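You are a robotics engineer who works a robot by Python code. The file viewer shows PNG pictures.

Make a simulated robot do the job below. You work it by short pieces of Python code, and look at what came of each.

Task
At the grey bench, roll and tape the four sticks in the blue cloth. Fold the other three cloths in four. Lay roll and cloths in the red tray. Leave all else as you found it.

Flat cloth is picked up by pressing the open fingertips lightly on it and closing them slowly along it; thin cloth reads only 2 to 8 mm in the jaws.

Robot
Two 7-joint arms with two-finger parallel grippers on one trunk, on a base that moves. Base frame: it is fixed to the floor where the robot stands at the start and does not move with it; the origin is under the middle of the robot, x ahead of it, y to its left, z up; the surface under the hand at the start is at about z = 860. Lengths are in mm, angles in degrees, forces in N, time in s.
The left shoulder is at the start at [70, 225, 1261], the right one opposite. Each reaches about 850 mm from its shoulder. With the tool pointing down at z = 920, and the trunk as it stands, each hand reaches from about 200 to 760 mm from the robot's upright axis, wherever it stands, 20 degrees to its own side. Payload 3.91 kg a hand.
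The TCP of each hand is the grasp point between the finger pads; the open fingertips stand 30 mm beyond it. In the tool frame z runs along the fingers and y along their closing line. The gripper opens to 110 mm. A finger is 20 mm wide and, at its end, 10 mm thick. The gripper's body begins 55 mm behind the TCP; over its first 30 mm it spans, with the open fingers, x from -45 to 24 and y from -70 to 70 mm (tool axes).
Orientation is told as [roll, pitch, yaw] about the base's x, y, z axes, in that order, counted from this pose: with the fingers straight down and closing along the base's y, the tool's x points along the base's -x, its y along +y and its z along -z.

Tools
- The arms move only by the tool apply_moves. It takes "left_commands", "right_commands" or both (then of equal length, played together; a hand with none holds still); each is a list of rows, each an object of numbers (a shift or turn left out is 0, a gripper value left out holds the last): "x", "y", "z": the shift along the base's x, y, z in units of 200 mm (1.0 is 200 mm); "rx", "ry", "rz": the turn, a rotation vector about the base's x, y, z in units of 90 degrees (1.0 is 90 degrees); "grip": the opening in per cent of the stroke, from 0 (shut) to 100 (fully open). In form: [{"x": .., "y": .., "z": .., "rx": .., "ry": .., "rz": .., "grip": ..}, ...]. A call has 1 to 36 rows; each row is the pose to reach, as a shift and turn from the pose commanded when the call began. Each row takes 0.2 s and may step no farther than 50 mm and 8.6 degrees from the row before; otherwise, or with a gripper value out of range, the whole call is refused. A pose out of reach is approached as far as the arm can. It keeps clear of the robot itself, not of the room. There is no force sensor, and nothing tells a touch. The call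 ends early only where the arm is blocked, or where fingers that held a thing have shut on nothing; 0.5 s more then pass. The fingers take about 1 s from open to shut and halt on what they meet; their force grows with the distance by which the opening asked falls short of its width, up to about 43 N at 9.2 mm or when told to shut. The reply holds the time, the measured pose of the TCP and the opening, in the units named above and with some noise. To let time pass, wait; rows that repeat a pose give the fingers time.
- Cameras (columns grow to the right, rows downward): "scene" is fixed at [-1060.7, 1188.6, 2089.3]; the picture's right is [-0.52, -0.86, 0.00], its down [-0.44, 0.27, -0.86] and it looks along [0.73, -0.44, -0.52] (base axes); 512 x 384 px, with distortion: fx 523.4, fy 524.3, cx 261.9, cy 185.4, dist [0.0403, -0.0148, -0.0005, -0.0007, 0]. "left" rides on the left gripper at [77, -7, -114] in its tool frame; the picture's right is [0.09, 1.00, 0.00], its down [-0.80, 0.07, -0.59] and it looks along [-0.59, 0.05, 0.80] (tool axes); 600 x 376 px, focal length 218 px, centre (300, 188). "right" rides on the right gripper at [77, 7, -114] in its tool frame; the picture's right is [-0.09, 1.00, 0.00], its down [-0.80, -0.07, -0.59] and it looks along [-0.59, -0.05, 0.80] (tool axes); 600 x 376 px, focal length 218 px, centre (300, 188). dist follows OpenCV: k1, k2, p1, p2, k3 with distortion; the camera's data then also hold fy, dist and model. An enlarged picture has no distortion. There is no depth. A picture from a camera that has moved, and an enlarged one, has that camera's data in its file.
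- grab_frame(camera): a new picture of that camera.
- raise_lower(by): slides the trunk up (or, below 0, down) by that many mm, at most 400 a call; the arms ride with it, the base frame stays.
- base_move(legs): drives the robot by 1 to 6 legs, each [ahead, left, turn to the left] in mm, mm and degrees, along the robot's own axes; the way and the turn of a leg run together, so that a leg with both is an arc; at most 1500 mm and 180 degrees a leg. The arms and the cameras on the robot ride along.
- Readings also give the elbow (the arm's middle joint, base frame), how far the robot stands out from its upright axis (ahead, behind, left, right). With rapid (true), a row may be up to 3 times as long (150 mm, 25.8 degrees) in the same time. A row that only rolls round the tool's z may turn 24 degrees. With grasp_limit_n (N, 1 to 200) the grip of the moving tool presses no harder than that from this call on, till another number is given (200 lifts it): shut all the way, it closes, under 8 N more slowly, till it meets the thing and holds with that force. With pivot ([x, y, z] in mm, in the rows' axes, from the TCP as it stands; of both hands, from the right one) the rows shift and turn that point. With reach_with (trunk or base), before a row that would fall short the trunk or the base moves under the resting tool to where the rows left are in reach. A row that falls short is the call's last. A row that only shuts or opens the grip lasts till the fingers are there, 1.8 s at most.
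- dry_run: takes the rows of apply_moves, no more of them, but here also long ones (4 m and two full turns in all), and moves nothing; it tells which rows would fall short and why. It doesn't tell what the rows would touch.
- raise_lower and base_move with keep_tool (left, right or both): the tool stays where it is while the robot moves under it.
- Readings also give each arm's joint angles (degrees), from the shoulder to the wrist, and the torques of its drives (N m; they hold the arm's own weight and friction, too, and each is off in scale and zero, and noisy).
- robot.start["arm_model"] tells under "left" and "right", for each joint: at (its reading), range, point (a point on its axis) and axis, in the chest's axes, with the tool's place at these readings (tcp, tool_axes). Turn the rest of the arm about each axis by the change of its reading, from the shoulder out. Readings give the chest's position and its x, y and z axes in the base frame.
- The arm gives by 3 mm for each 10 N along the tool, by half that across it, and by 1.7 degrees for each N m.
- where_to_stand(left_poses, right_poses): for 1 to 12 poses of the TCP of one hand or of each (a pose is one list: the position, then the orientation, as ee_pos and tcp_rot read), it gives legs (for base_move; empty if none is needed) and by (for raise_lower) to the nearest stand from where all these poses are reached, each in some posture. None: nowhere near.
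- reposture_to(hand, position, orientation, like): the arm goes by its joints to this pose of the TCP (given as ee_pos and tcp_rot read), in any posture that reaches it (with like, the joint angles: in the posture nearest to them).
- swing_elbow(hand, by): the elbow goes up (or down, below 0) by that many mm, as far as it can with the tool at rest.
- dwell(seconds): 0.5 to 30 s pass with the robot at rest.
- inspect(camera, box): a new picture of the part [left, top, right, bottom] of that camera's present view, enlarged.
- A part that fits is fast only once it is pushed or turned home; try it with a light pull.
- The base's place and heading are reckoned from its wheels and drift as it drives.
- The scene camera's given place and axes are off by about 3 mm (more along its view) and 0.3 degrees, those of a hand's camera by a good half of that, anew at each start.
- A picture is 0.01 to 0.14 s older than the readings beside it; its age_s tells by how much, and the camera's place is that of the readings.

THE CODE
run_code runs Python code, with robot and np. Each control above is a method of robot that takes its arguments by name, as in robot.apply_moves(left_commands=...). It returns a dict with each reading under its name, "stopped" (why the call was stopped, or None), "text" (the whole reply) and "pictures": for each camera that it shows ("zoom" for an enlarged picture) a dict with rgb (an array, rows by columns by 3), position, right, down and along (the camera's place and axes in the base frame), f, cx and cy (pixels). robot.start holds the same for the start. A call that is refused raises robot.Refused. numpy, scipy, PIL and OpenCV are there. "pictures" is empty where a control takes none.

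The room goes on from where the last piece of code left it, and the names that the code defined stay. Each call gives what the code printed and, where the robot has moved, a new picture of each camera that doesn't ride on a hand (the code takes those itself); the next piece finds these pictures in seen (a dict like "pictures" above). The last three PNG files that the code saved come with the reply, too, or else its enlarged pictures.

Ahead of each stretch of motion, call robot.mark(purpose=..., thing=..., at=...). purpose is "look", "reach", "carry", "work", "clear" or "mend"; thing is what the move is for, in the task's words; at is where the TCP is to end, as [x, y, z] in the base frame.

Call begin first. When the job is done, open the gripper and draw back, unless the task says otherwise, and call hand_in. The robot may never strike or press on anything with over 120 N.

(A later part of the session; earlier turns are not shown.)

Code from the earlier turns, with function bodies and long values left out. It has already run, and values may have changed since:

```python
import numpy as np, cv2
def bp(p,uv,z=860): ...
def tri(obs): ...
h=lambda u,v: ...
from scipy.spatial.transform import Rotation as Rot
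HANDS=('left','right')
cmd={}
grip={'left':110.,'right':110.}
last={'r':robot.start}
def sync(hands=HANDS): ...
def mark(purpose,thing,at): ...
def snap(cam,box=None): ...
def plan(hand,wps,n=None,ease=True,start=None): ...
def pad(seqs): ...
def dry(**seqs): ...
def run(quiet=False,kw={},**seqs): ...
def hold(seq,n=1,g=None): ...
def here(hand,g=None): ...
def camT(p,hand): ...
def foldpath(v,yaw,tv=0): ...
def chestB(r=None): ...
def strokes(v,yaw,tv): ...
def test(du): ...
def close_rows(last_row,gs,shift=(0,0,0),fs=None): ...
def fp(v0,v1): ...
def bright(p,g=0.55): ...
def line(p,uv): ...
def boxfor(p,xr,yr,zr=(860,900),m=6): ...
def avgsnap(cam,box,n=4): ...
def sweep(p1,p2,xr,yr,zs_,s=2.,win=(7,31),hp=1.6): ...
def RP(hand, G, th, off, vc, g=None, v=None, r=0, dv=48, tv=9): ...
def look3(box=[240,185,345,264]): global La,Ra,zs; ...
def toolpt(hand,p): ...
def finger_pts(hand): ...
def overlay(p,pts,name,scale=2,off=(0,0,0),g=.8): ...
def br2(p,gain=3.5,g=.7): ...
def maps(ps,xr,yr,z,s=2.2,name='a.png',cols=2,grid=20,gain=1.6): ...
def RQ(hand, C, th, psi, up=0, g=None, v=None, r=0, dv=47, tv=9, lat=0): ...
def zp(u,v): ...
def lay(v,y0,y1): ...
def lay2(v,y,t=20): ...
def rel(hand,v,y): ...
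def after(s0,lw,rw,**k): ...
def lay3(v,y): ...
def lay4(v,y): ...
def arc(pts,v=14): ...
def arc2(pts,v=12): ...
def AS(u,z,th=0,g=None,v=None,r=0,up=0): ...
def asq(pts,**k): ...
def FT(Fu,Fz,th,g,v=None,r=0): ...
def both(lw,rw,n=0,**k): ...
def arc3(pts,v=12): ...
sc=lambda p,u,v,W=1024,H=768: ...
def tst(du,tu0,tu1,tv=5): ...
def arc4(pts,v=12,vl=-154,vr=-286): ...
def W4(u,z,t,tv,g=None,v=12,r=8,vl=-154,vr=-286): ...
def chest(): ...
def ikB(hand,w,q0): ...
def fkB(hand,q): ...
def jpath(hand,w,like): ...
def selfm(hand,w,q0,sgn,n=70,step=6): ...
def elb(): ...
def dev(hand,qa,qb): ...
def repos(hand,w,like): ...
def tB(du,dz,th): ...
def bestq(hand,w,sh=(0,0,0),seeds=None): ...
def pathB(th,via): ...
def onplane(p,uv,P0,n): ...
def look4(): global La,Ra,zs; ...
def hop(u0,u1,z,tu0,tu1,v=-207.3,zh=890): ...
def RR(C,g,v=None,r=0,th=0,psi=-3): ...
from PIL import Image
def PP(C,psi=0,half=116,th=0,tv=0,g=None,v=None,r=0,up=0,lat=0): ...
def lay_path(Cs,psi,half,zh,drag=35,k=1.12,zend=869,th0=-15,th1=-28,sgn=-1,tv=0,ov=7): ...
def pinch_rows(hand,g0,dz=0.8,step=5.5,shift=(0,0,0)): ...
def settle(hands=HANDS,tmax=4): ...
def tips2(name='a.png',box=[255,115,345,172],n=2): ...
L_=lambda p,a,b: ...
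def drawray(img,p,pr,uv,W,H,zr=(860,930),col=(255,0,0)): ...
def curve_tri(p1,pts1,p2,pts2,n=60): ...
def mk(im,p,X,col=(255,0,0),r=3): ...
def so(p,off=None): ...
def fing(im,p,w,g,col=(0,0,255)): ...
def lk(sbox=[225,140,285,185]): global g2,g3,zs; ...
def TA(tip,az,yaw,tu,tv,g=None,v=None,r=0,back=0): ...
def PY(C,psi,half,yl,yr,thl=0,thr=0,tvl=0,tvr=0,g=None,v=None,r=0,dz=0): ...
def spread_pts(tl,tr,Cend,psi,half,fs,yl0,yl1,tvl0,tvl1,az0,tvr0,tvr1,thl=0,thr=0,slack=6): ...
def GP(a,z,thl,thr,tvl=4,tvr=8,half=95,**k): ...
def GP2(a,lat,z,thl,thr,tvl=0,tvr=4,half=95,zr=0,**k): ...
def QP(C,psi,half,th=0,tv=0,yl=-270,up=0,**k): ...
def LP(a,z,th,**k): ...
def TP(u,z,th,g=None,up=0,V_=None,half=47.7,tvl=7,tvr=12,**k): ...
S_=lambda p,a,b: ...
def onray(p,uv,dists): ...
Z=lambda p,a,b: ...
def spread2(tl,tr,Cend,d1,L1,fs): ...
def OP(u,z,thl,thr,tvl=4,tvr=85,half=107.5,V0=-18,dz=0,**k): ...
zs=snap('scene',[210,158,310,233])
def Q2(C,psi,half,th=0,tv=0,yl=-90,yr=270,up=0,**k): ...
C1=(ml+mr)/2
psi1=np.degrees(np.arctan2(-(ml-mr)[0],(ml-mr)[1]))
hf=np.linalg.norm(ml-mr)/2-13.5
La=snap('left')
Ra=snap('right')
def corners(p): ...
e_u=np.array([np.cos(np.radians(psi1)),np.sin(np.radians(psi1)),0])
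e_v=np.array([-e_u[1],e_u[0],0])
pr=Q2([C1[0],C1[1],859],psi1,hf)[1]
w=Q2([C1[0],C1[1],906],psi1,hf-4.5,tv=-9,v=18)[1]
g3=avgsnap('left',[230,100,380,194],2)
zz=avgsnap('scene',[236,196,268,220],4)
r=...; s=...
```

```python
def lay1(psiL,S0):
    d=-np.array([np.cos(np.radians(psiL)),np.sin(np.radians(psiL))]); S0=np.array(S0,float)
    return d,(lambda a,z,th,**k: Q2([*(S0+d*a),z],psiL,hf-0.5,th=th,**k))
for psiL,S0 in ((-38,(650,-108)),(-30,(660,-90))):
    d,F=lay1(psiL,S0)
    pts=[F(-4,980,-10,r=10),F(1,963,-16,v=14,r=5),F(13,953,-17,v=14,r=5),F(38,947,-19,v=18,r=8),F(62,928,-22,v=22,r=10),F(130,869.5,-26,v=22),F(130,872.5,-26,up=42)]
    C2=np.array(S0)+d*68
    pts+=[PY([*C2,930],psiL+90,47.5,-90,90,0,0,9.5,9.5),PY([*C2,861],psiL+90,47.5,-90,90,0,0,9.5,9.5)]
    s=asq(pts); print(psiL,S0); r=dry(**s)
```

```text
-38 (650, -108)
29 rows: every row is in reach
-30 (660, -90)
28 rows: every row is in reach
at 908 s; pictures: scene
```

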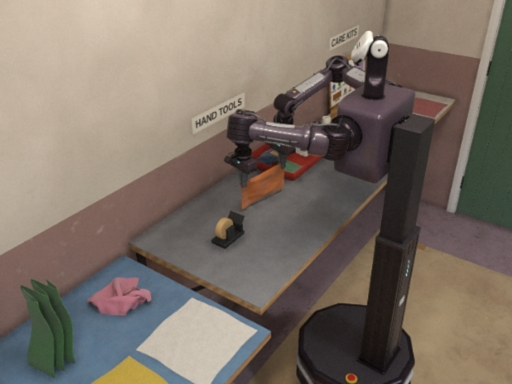

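```python
psiL=-38; S0=np.array([650.,-108]); d,F=lay1(psiL,S0)
pts=[F(-4,984,-12,v=30,r=6),F(1,963,-16,v=11,r=5),F(13,953,-17,v=14,r=5),F(38,947,-19,v=16)]
s=asq(pts); r=dry(**s)
if 'every row' in r['text']:
    mark('work','orange cloth',F(130,869.5,-26)[0]['P'])
    try: run(kw=dict(grasp_limit_n=30),**s)
    except RuntimeError as e: print(e)
look3([222,150,312,218])
```

```text
11 rows: every row is in reach
t 910.5 stopped None
left [681.4  10.2 975.5] [-126.5  -15.1   11.7] err [-0.2  0.2  0.1] w 2.5 q [  94.   31. -117.   91.  -48.   -4.   21.]
right [ 543.3 -168.4  974.8] [-126.3  -15.2   11.8] err [ 0.2 -1.2 -0.6] w 2.2 q [ 100.   11. -122.  108.  -72.  -14.  -46.]
stand [119.3 -91.7] -0.1 chest z 1334.7
at 911 s; pictures: scene, a.png, b.png, c.png
```

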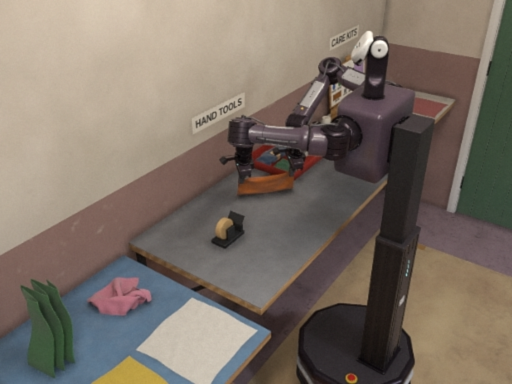

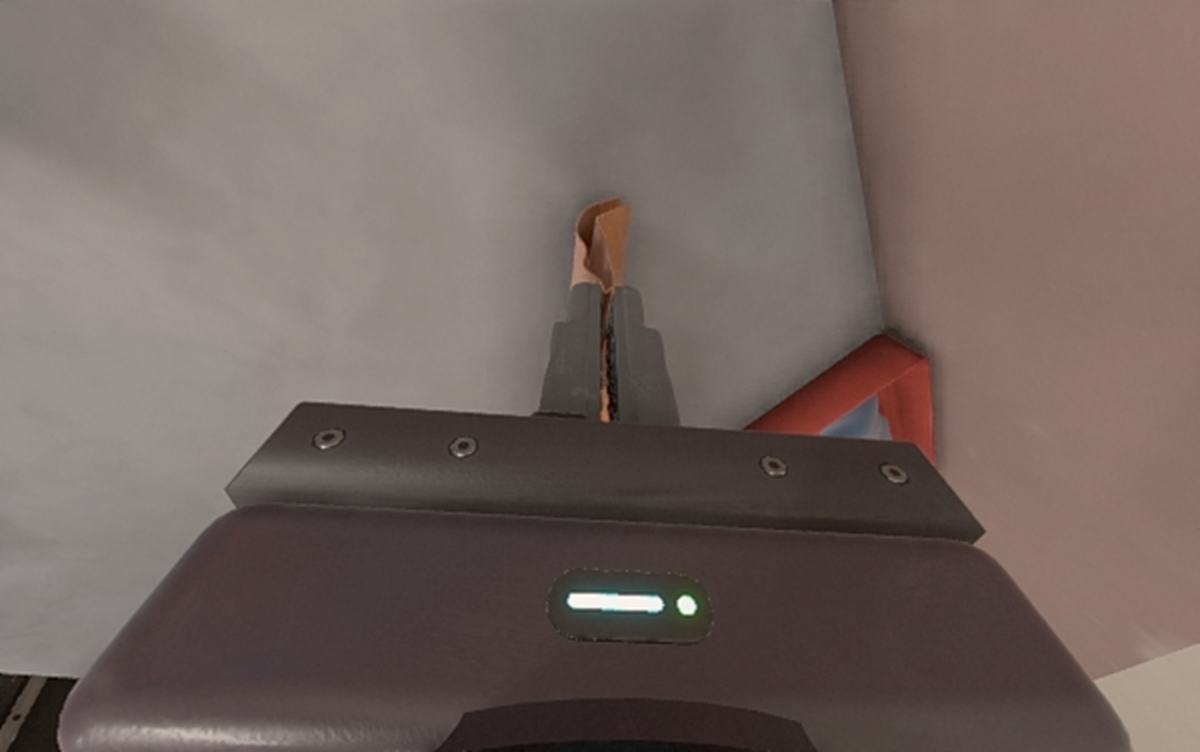

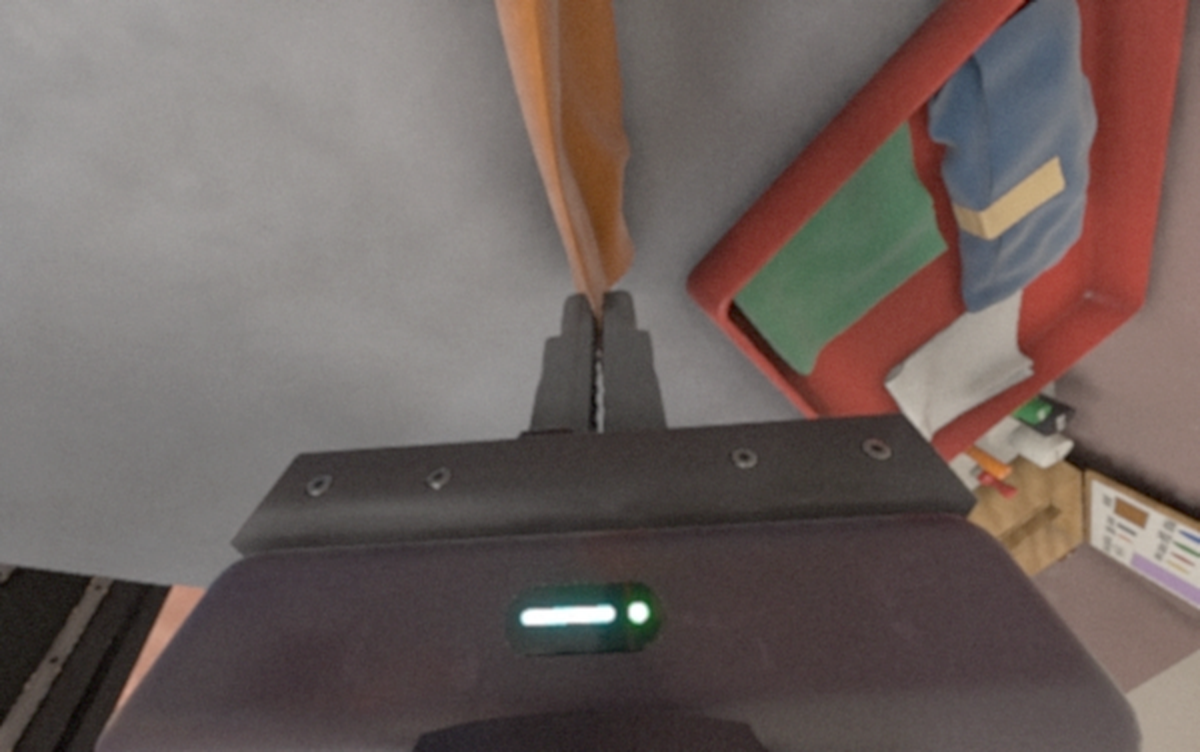

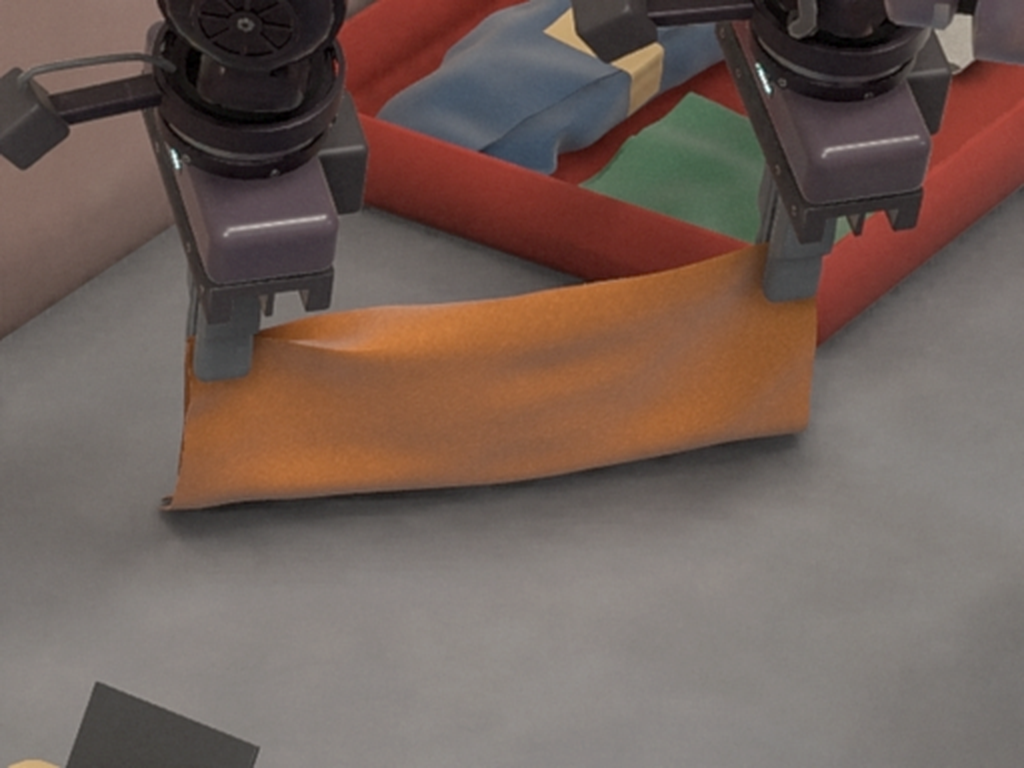

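```python
pts=[F(62,928,-22,v=22,r=10),F(130,869.5,-26,v=22)]
s=asq(pts); r=dry(**s)
if 'every row' in r['text']:
    try: run(kw=dict(grasp_limit_n=30),**s)
    except RuntimeError as e: print(e)
look3([222,150,312,218])
```

```text
7 rows: every row is in reach
t 913.0 stopped None
left [606.4  68.6 897.4] [-125.   -21.    15.5] err [-0.  -0.1  0.9] w 2.5 q [  85.   48. -124.  104.  -28.  -18.    9.]
right [ 468.  -109.5  896.5] [-125.   -21.    15.7] err [ 0. -1.  0.] w 2.2 q [  89.  -12. -129.  101.  -75.  -21.  -26.]
stand [119.3 -91.7] -0.1 chest z 1333.8
at 913 s; pictures: scene, a.png, b.png, c.png
```

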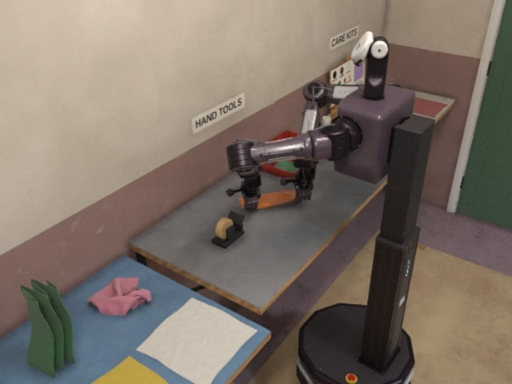

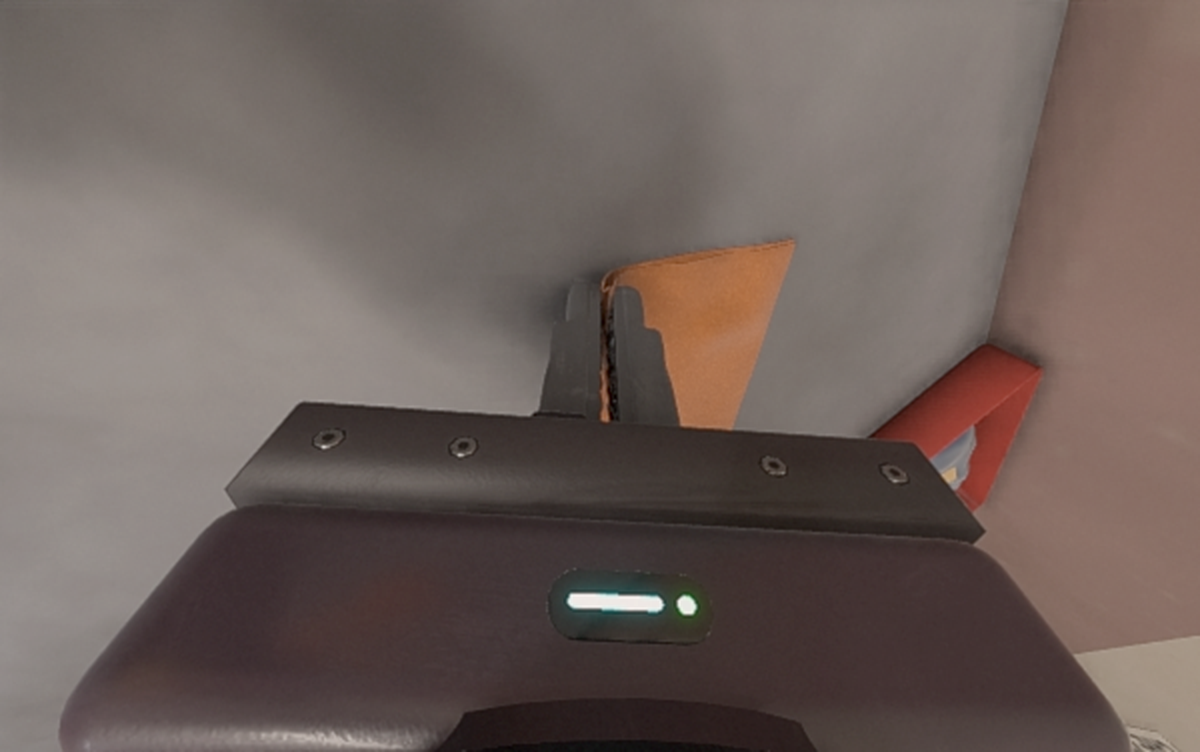

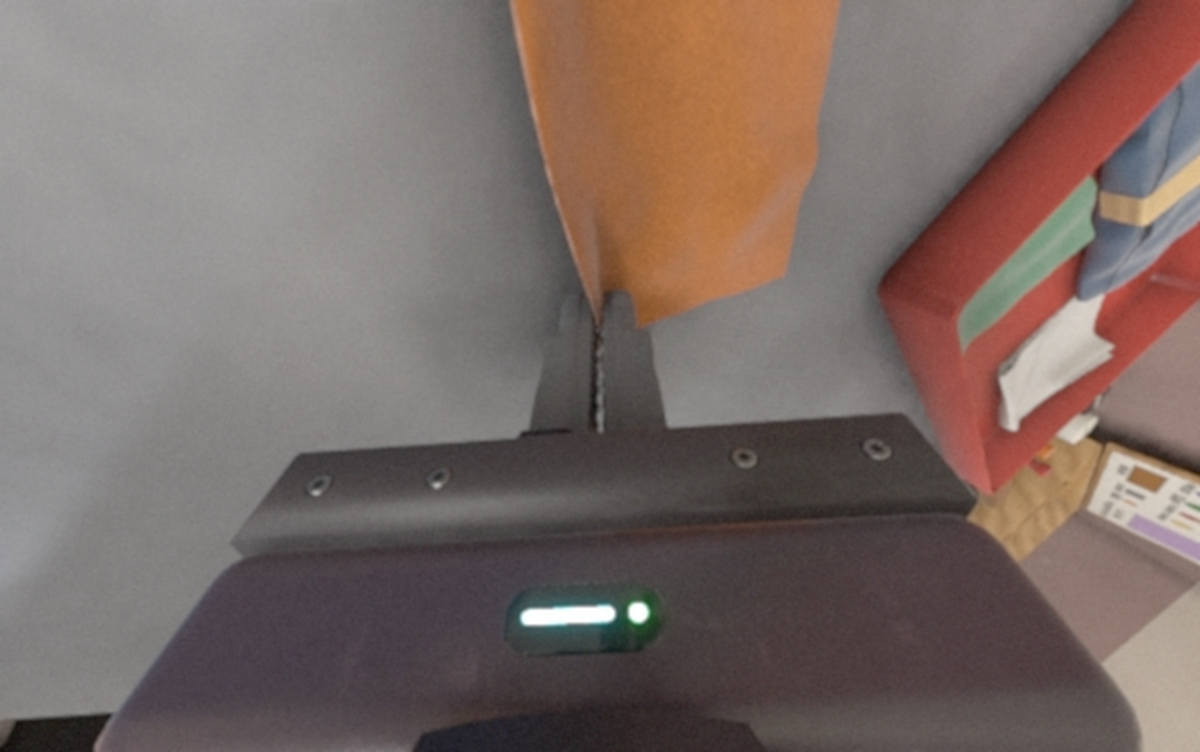

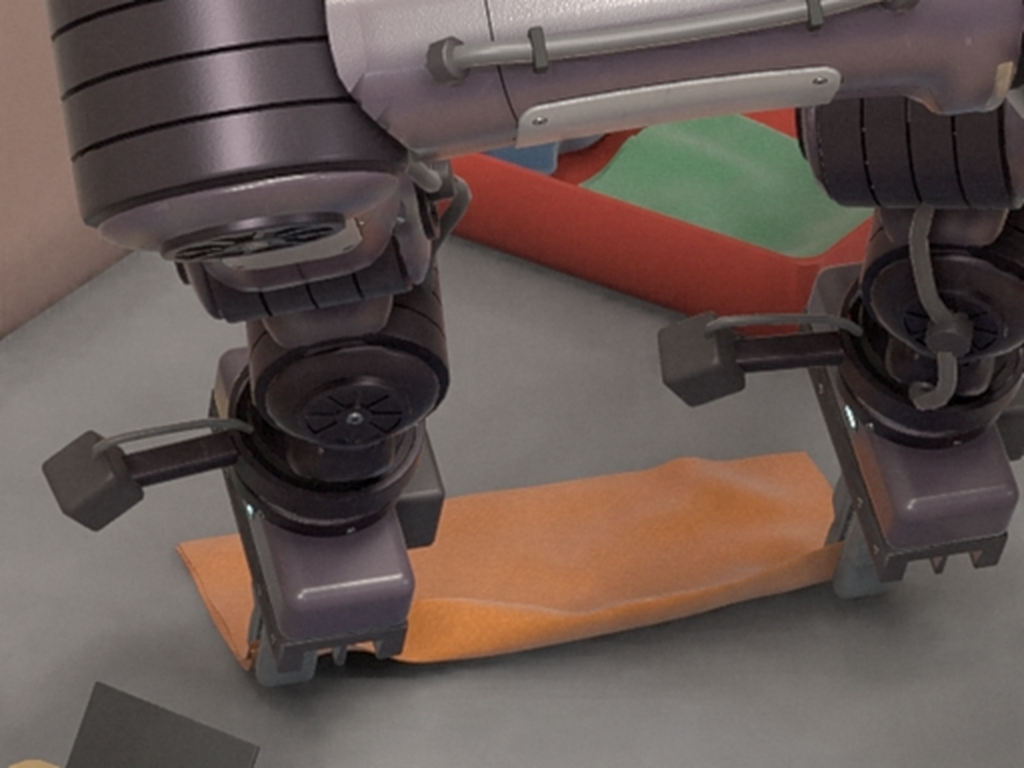

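```python
grip['left']=grip['right']=3.
p0=F(130,872.5,-26)
s0={k:[(p0[i]['P'],p0[i]['O'],22)] for i,k in enumerate(HANDS)}
pts=[F(133,872.5,-26,up=42,g=24,v=22,r=12),
     PY([548,-30,945],-15,105,-90,200,-10,-8,0,0,g=40,r=30),
     PY([570,-48,950],15,85,-90,135,-3,-2,3,3,g=52,r=30),
     PY([586,-60,942],40,62,-90,101,0,0,7,7,g=58,r=20),
     PY([592,-64,930],52,50,-90,90,0,0,9.5,9.5,g=58)]
s=after(s0,[p[0] for p in pts],[p[1] for p in pts]); r=dry(**s)
if 'every row' in r['text']:
    mark('clear','orange cloth',pts[0][0]['P'])
    try:
        n1=5
        run(kw=dict(grasp_limit_n=200),quiet=True,**{k:v[:1] for k,v in s.items()})
        mark('reach','orange cloth',pts[-1][0]['P'])
        run(kw=dict(grasp_limit_n=200),**{k:v[1:] for k,v in s.items()})
    except RuntimeError as e: print(e)
look3([222,160,312,228])
```

```text
17 rows: every row is in reach
t 917.6 stopped None
left [547.9 -30.6 960.3] [-37.7  -7.3   5.9] err [-0.8 -0.5  0.7] w 57.8 q [  84.   30. -104.  107.  -67.  -16.  127.]
right [635.2 -99.1 959.4] [142.5   7.8  -5.8] err [-0.1 -1.2 -0.2] w 58.2 q [  89.    7. -112.   67.  -67.   17.   10.]
stand [119.3 -91.7] -0.1 chest z 1333.3
at 918 s; pictures: scene, a.png, b.png, c.png
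```

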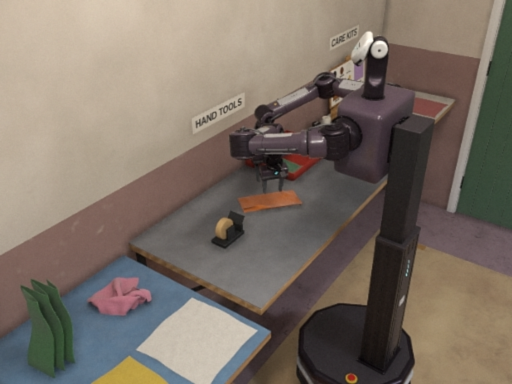

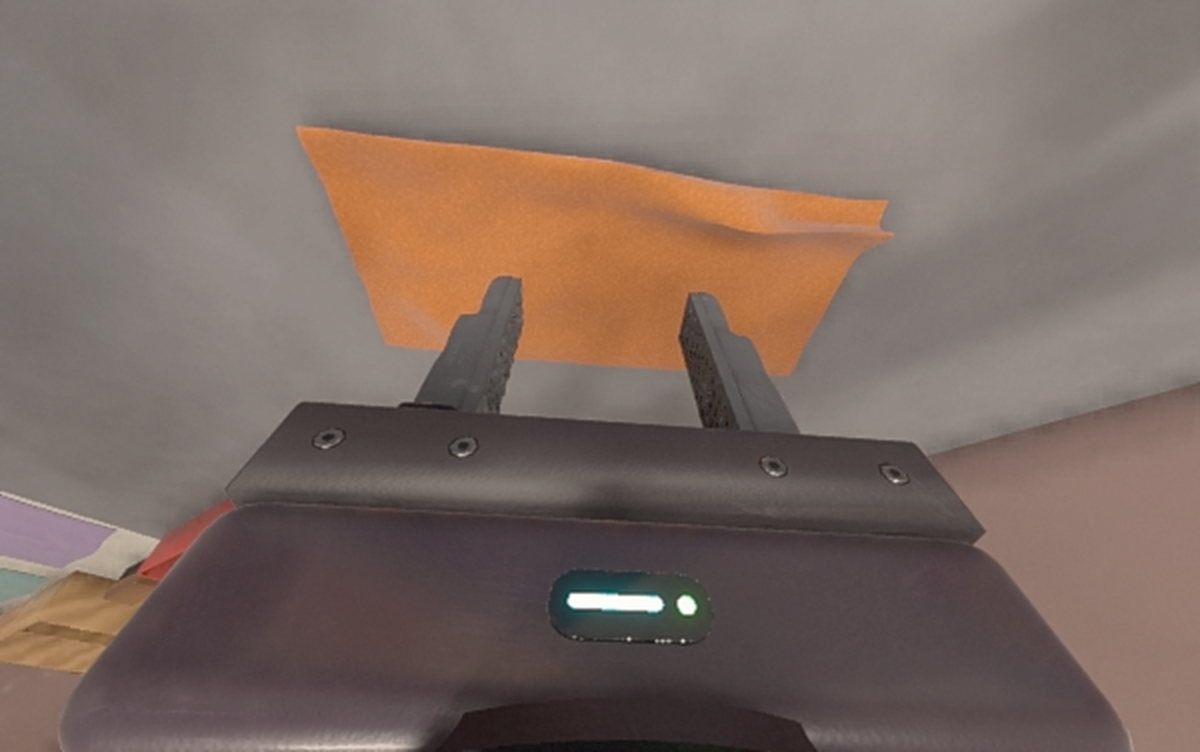

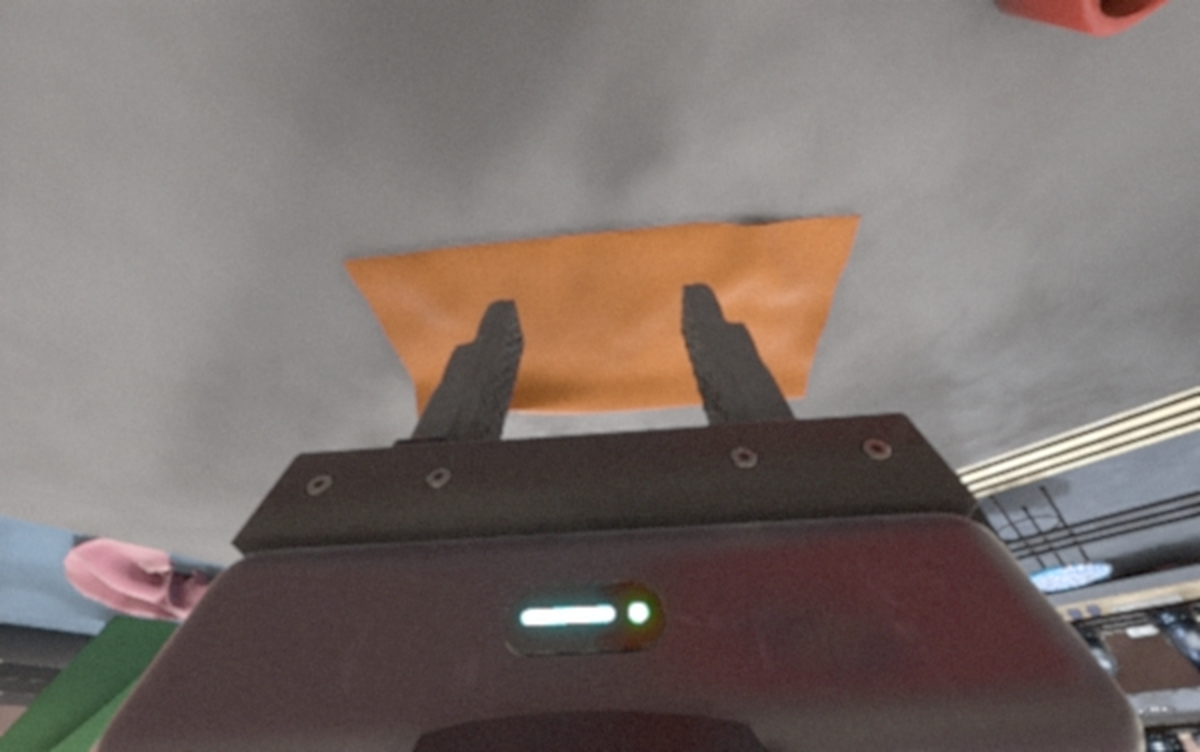

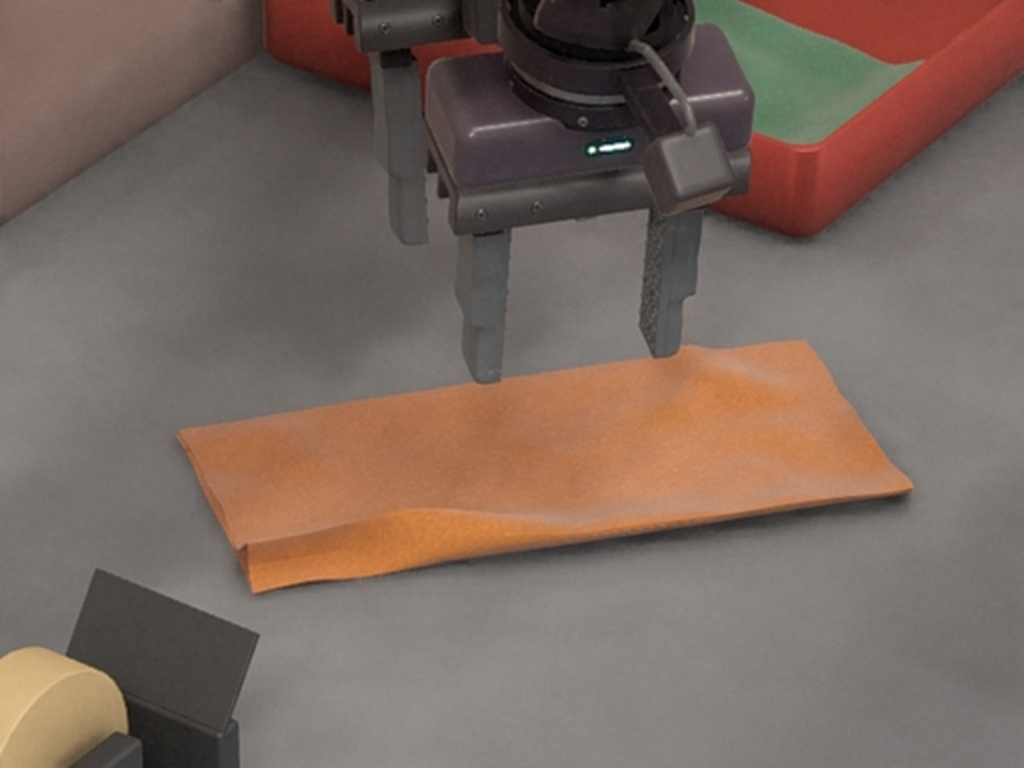

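```python
k1=tri([(La,h(297,126)),(Ra,h(805,395))]); k2=tri([(La,h(385,343)),(Ra,h(860,215))]); k3=tri([(La,h(790,376)),(Ra,h(345,263))])
print(k1,k2,k3,sep='\n')
Ps=so(zs,(-3,9,0))
print('apex',tri([(La,h(895,235)),(Ps,S_(zs,247,544))])); print('low',tri([(La,h(888,200)),(Ps,S_(zs,253,593))]))
print('k1',tri([(La,h(297,126)),(Ps,S_(zs,914,487))]))
print('mid closed',[bp(La,h(600,158),z).round(1) for z in (862,866,870)],'mid hem',bp(Ra,h(600,233),863))
def maps2():
    maps([La,Ra,Ps],(470,720),(-210,80),864,s=1.85,cols=3,gain=1.2,name='a.png')
maps2()
g3=avgsnap('left',[280,55,470,174],2); Image.fromarray(br2(g3,1.2,.8)).resize((1200,752),Image.LANCZOS).save('b.png')
```

```text
(array([ 446.2, -115.5,  865.1]), [array([0.2, 0. ]), array([0.1, 0. ])])
(array([ 545. , -191.1,  858. ]), [array([ 1. , -0.2]), array([1.3, 0.2])])
(array([703.9,  11.8, 861. ]), [array([0., 0.]), array([ 0., -0.])])
apex (array([615.3,  76.1, 883.5]), [array([0.5, 1.1]), array([0.7, 1.1])])
low (array([609. ,  81.1, 866.8]), [array([0.6, 1.2]), array([1. , 1.2])])
k1 (array([ 445.7, -114.3,  869.6]), [array([-2.5,  0.3]), array([-2.1,  1.5])])
mid closed [array([524.6, -18.6, 862. ]), array([523.5, -17.8, 866. ]), array([522.4, -16.9, 870. ])] mid hem [627.7 -94.1 863. ]
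at 918 s; pictures: a.png, b.png
```

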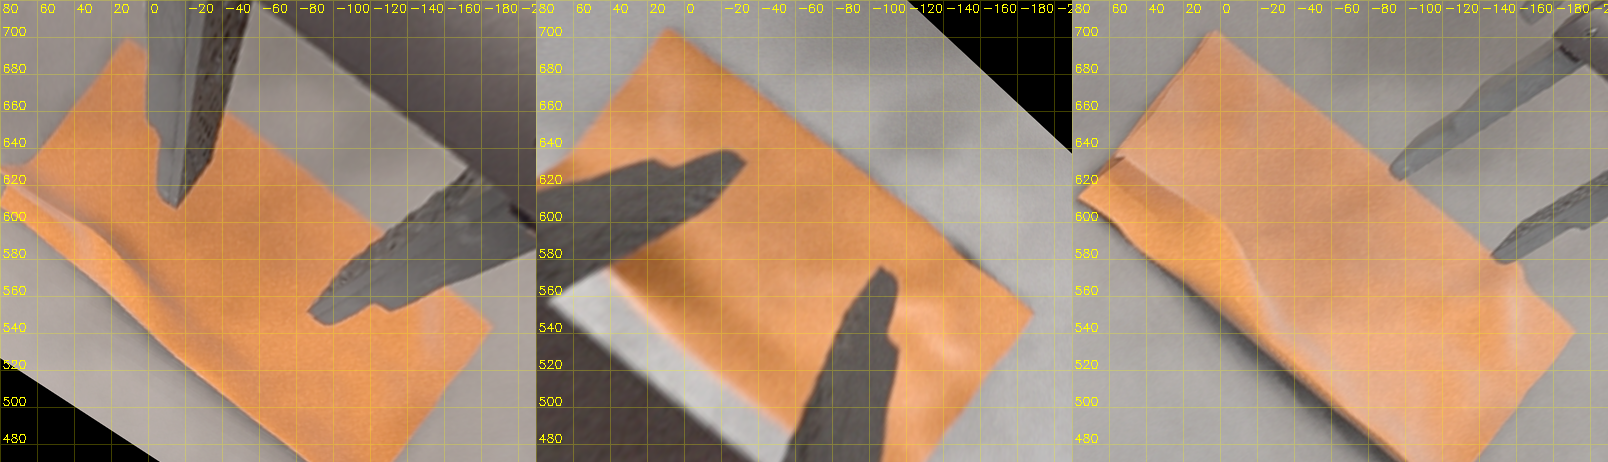

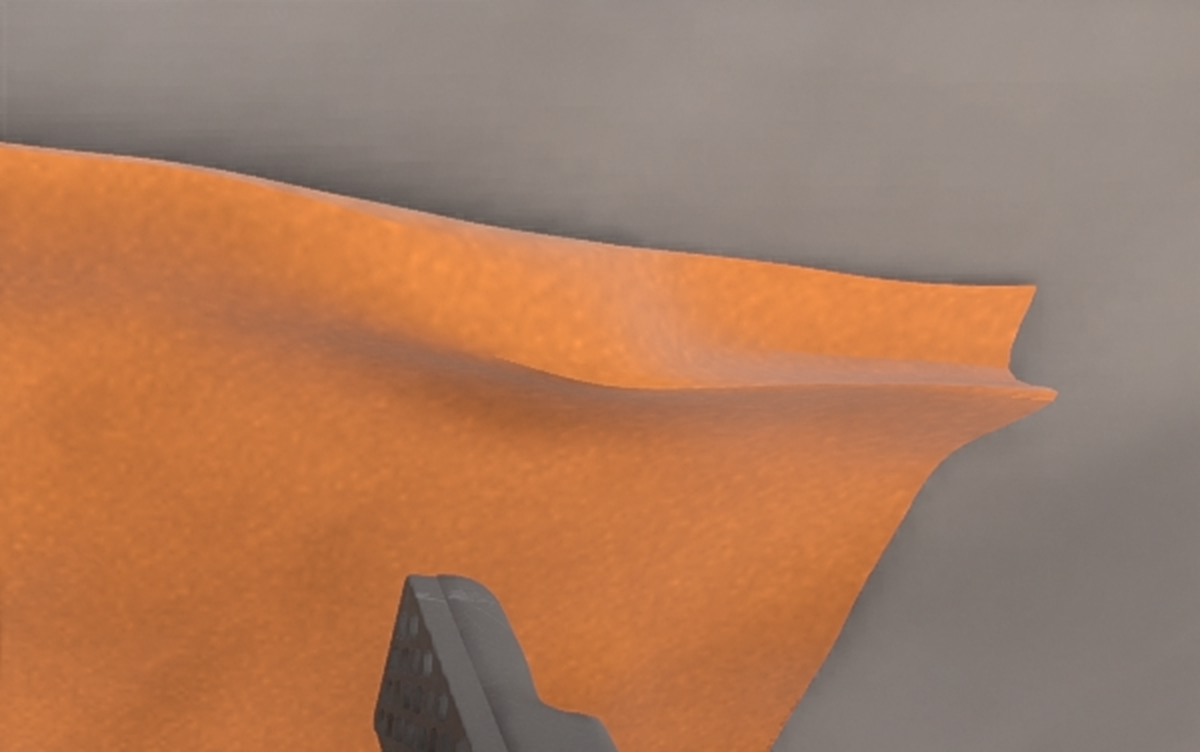

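```python
C2=np.array([577.0,-53.9]); psi2=52.5
sync()
pts=[PY([*C2,892],psi2,47.5,-90,90,0,0,9.5,9.5,g=58,v=28,r=8),PY([*C2,860.8],psi2,47.5,-90,90,0,0,9.5,9.5,g=58,v=14)]
s=asq(pts); r=dry(**s)
if 'every row' in r['text']:
    mark('reach','orange cloth',pts[-1][0]['P'])
    try: run(kw=dict(grasp_limit_n=200),**s)
    except RuntimeError as e: print(e)
La=snap('left'); Ra=snap('right')
e_u=np.array([np.cos(np.radians(psi2)),np.sin(np.radians(psi2)),0]); e_v=np.array([-e_u[1],e_u[0],0])
Image.fromarray(bright(La,.7)).resize((1200,752),Image.LANCZOS).save('a.png'); Image.fromarray(bright(Ra,.7)).resize((1200,752),Image.LANCZOS).save('b.png')
zs=avgsnap('scene',[230,170,310,230],3); Image.fromarray(br2(zs,1.3,.8)).resize((1024,768),Image.LANCZOS).save('c.png')
```

```text
5 rows: every row is in reach
t 919.0 stopped None
left [535.5 -22.1 892.1] [-37.3  -7.7   5.8] err [ 0.1 -0.2  1.7] w 57.6 q [  77.   30. -110.  102.  -58.  -22.  121.]
right [619.1 -85.5 892.5] [142.9   7.6  -5.8] err [0.5 0.3 2.1] w 58.0 q [  82.    3. -115.   62.  -62.   13.    9.]
stand [119.3 -91.7] -0.1 chest z 1334.3
at 919 s; pictures: scene, a.png, b.png, c.png
```

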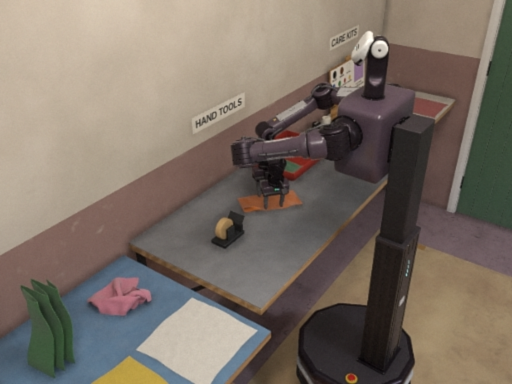

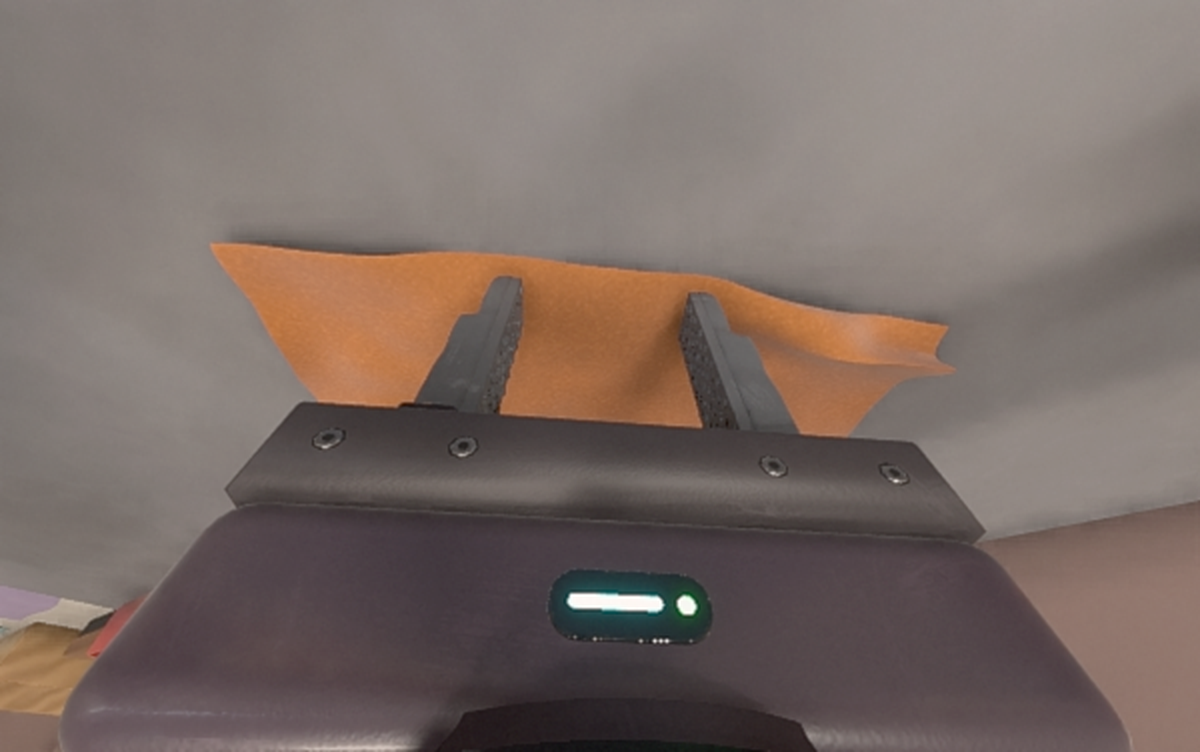

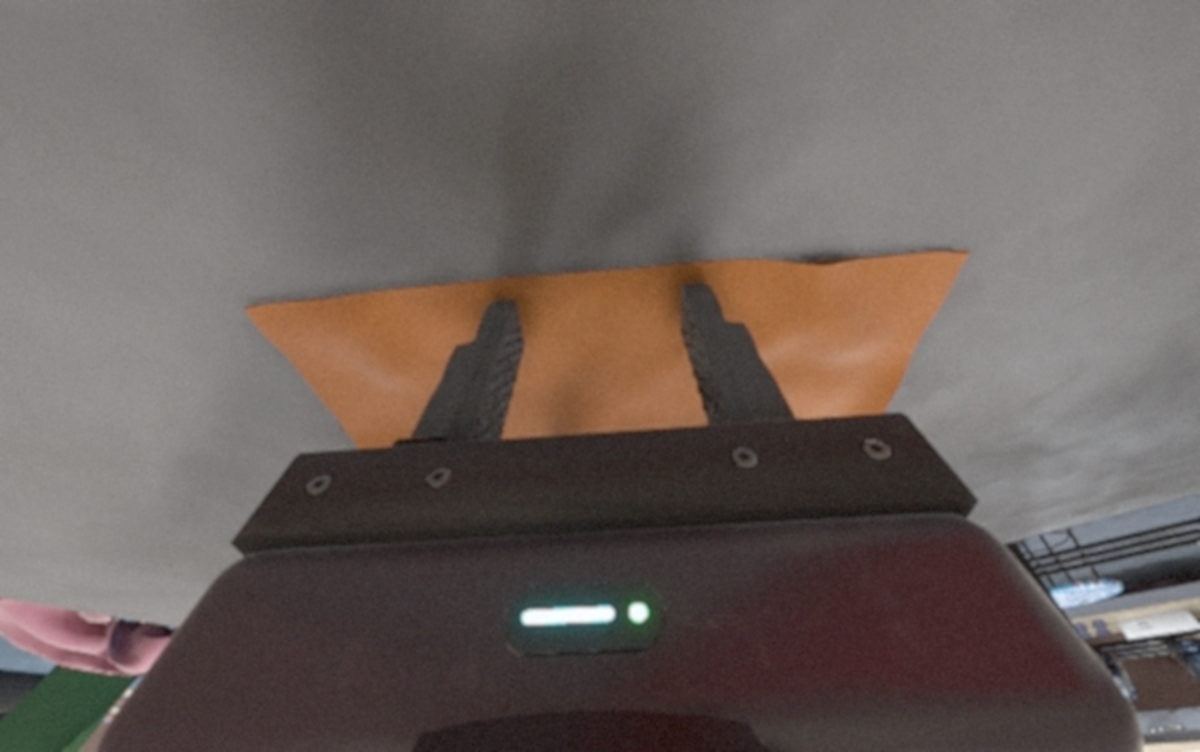

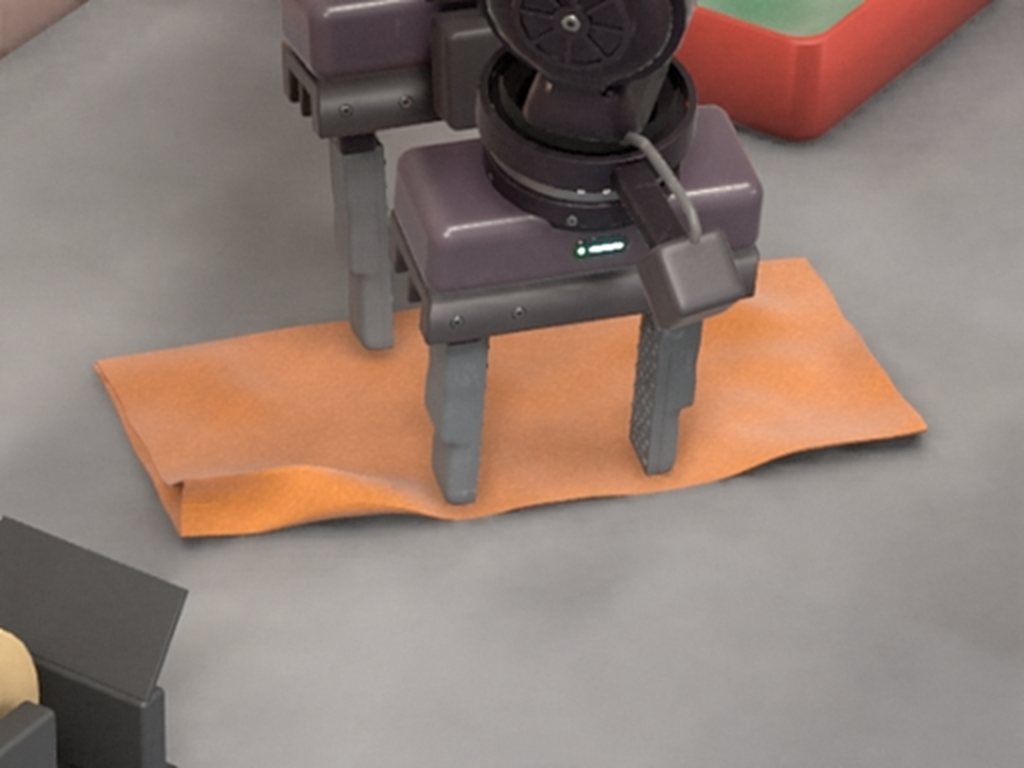

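```python
mark('work','orange cloth',cmd['left'][0])
s={k:sum([here(k,g) for g in (43,28)],[]) for k in HANDS}
try: run(kw=dict(grasp_limit_n=25),**s)
except RuntimeError as e: print(e)
tips2('a.png',box=[245,105,360,177],n=3)
zs=avgsnap('scene',[230,170,310,230],3); Image.fromarray(br2(zs,1.3,.8)).resize((1024,768),Image.LANCZOS).save('c.png')
```

```text
t 925.4 stopped None
left [535.7 -22.5 892. ] [-37.3  -7.3   5.7] err [ 0.4 -0.5  1.6] w 28.2 q [  77.   29. -110.  102.  -58.  -22.  121.]
right [619.1 -85.7 892.5] [143.    7.4  -5.8] err [0.5 0.1 2.1] w 28.3 q [  82.    3. -115.   62.  -62.   13.    9.]
stand [119.3 -91.7] -0.1 chest z 1334.0
at 925 s; pictures: scene, a.png, c.png
```

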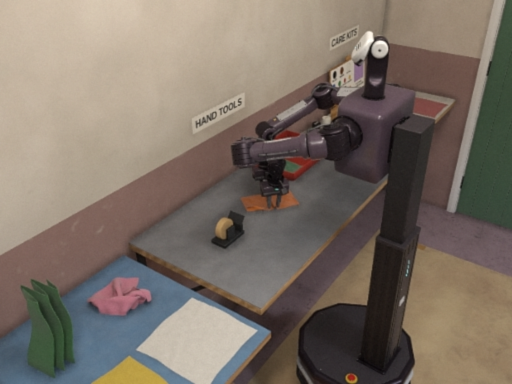

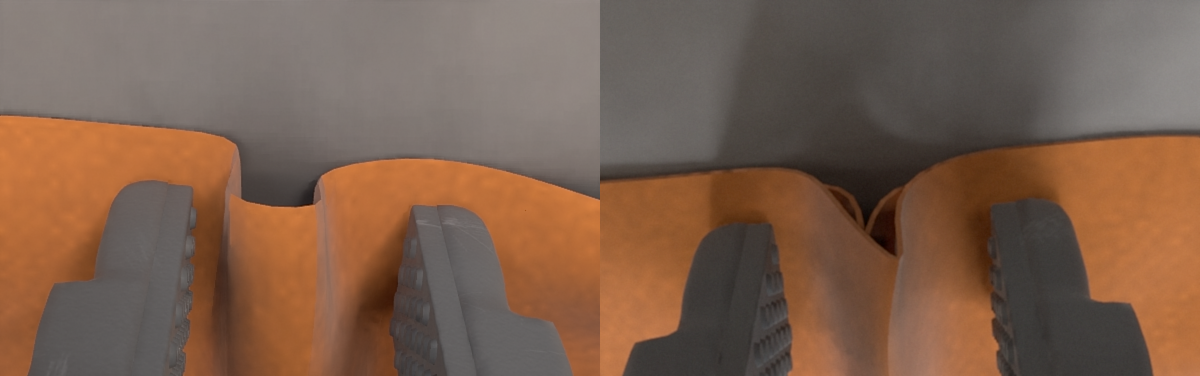

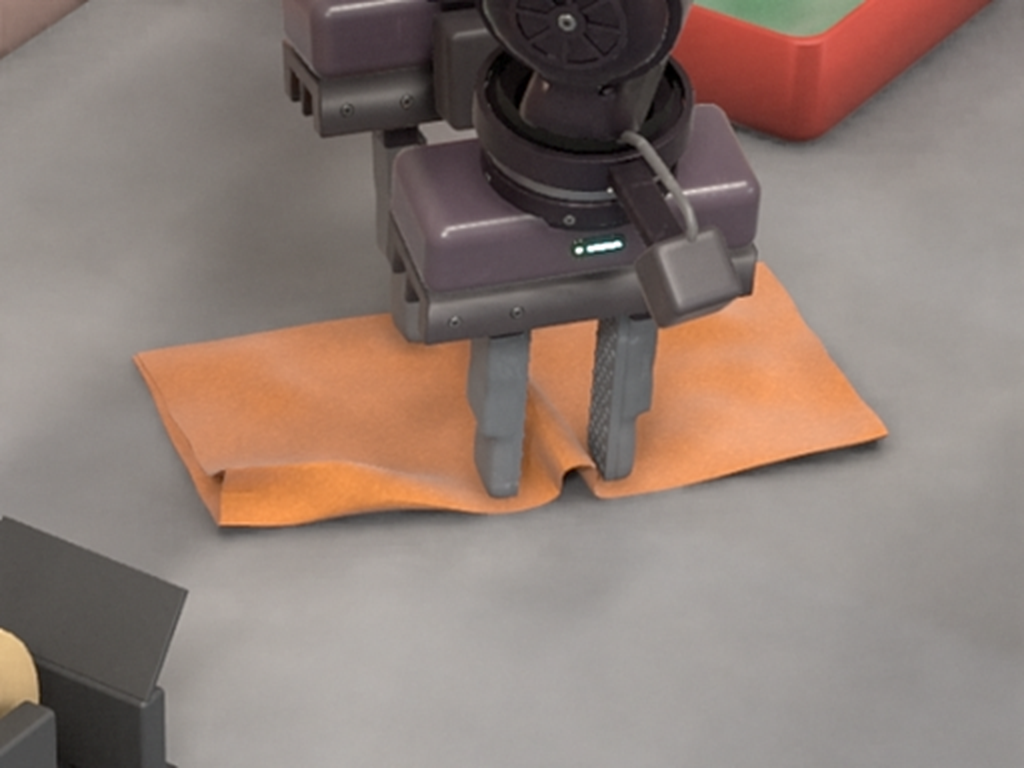

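```python
s={k:sum([here(k,g) for g in (14,0)],[]) for k in HANDS}
try:
    run(kw=dict(grasp_limit_n=28),**s); settle()
except RuntimeError as e: print(e)
tips2('a.png',box=[245,105,360,177],n=3)
zs=avgsnap('scene',[230,170,310,230],3); Image.fromarray(br2(zs,1.3,.8)).resize((1024,768),Image.LANCZOS).save('c.png')
```

```text
t 927.8 stopped None
left [535.7 -22.  892.1] [-37.2  -7.6   5.8] err [ 0.3 -0.1  1.7] w 2.9 q [  77.   30. -110.  102.  -58.  -22.  121.]
right [619.6 -84.4 892.5] [143.1   7.6  -5.6] err [1.  1.4 2.1] w 2.9 q [  82.    3. -115.   62.  -62.   13.    9.]
stand [119.3 -91.7] -0.1 chest z 1334.1
at 928 s; pictures: scene, a.png, c.png
```

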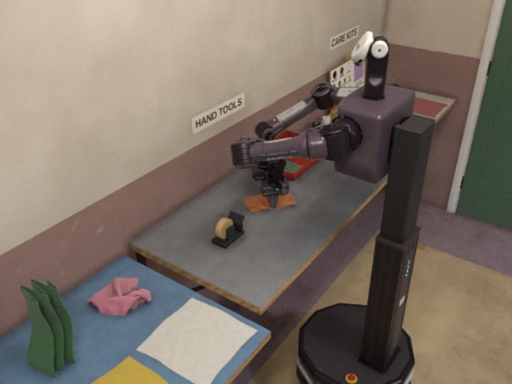

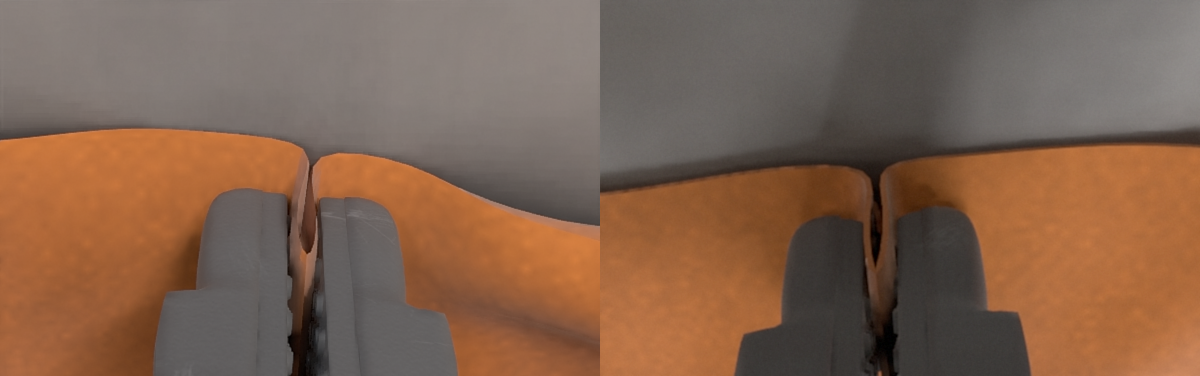

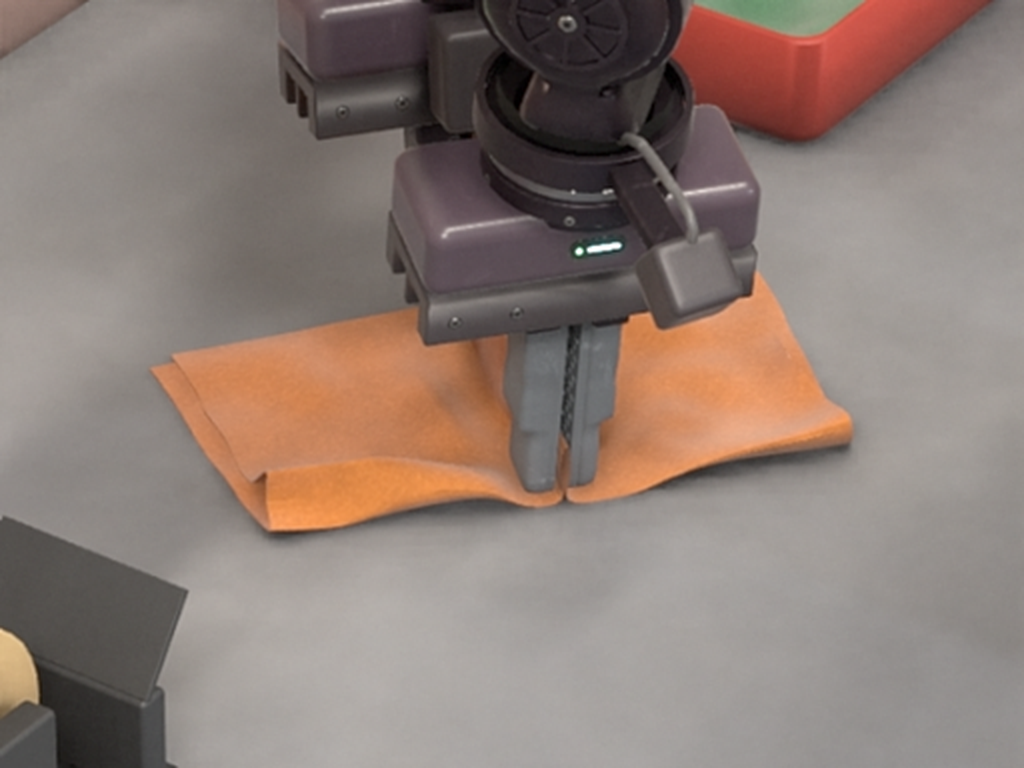

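```python
pts=[PY([*C2,975],psi2,47.5,-90,90,0,0,9.5,9.5,v=22)]
s=asq(pts); r=dry(**s)
if 'every row' in r['text']:
    mark('work','orange cloth',pts[-1][0]['P'])
    try: run(kw=dict(grasp_limit_n=28),**s)
    except RuntimeError as e: print(e)
g2=avgsnap('right',[200,45,420,183],2); Image.fromarray(br2(g2,1.5,.7)).resize((1200,752),Image.LANCZOS).save('b.png')
g3=avgsnap('left',[200,45,420,183],2); Image.fromarray(br2(g3,1.3,.75)).resize((1200,752),Image.LANCZOS).save('a.png')
zs=avgsnap('scene',[230,160,310,220],3); Image.fromarray(br2(zs,1.3,.8)).resize((1024,768),Image.LANCZOS).save('c.png')
```

```text
7 rows: every row is in reach
t 930.2 stopped None
left [ 536.   -21.6 1004.2] [-37.2  -7.4   5.8] err [ 0.6  0.3 -0.4] w 2.9 q [  88.   33. -101.  114.  -72.  -13.  132.]
right [ 618.2  -84.8 1004.7] [143.1   7.8  -5.4] err [-0.4  1.   0.1] w 2.9 q [  94.    8. -109.   74.  -71.   18.   14.]
stand [119.3 -91.7] -0.1 chest z 1333.3
at 931 s; pictures: scene, b.png, a.png, c.png
```

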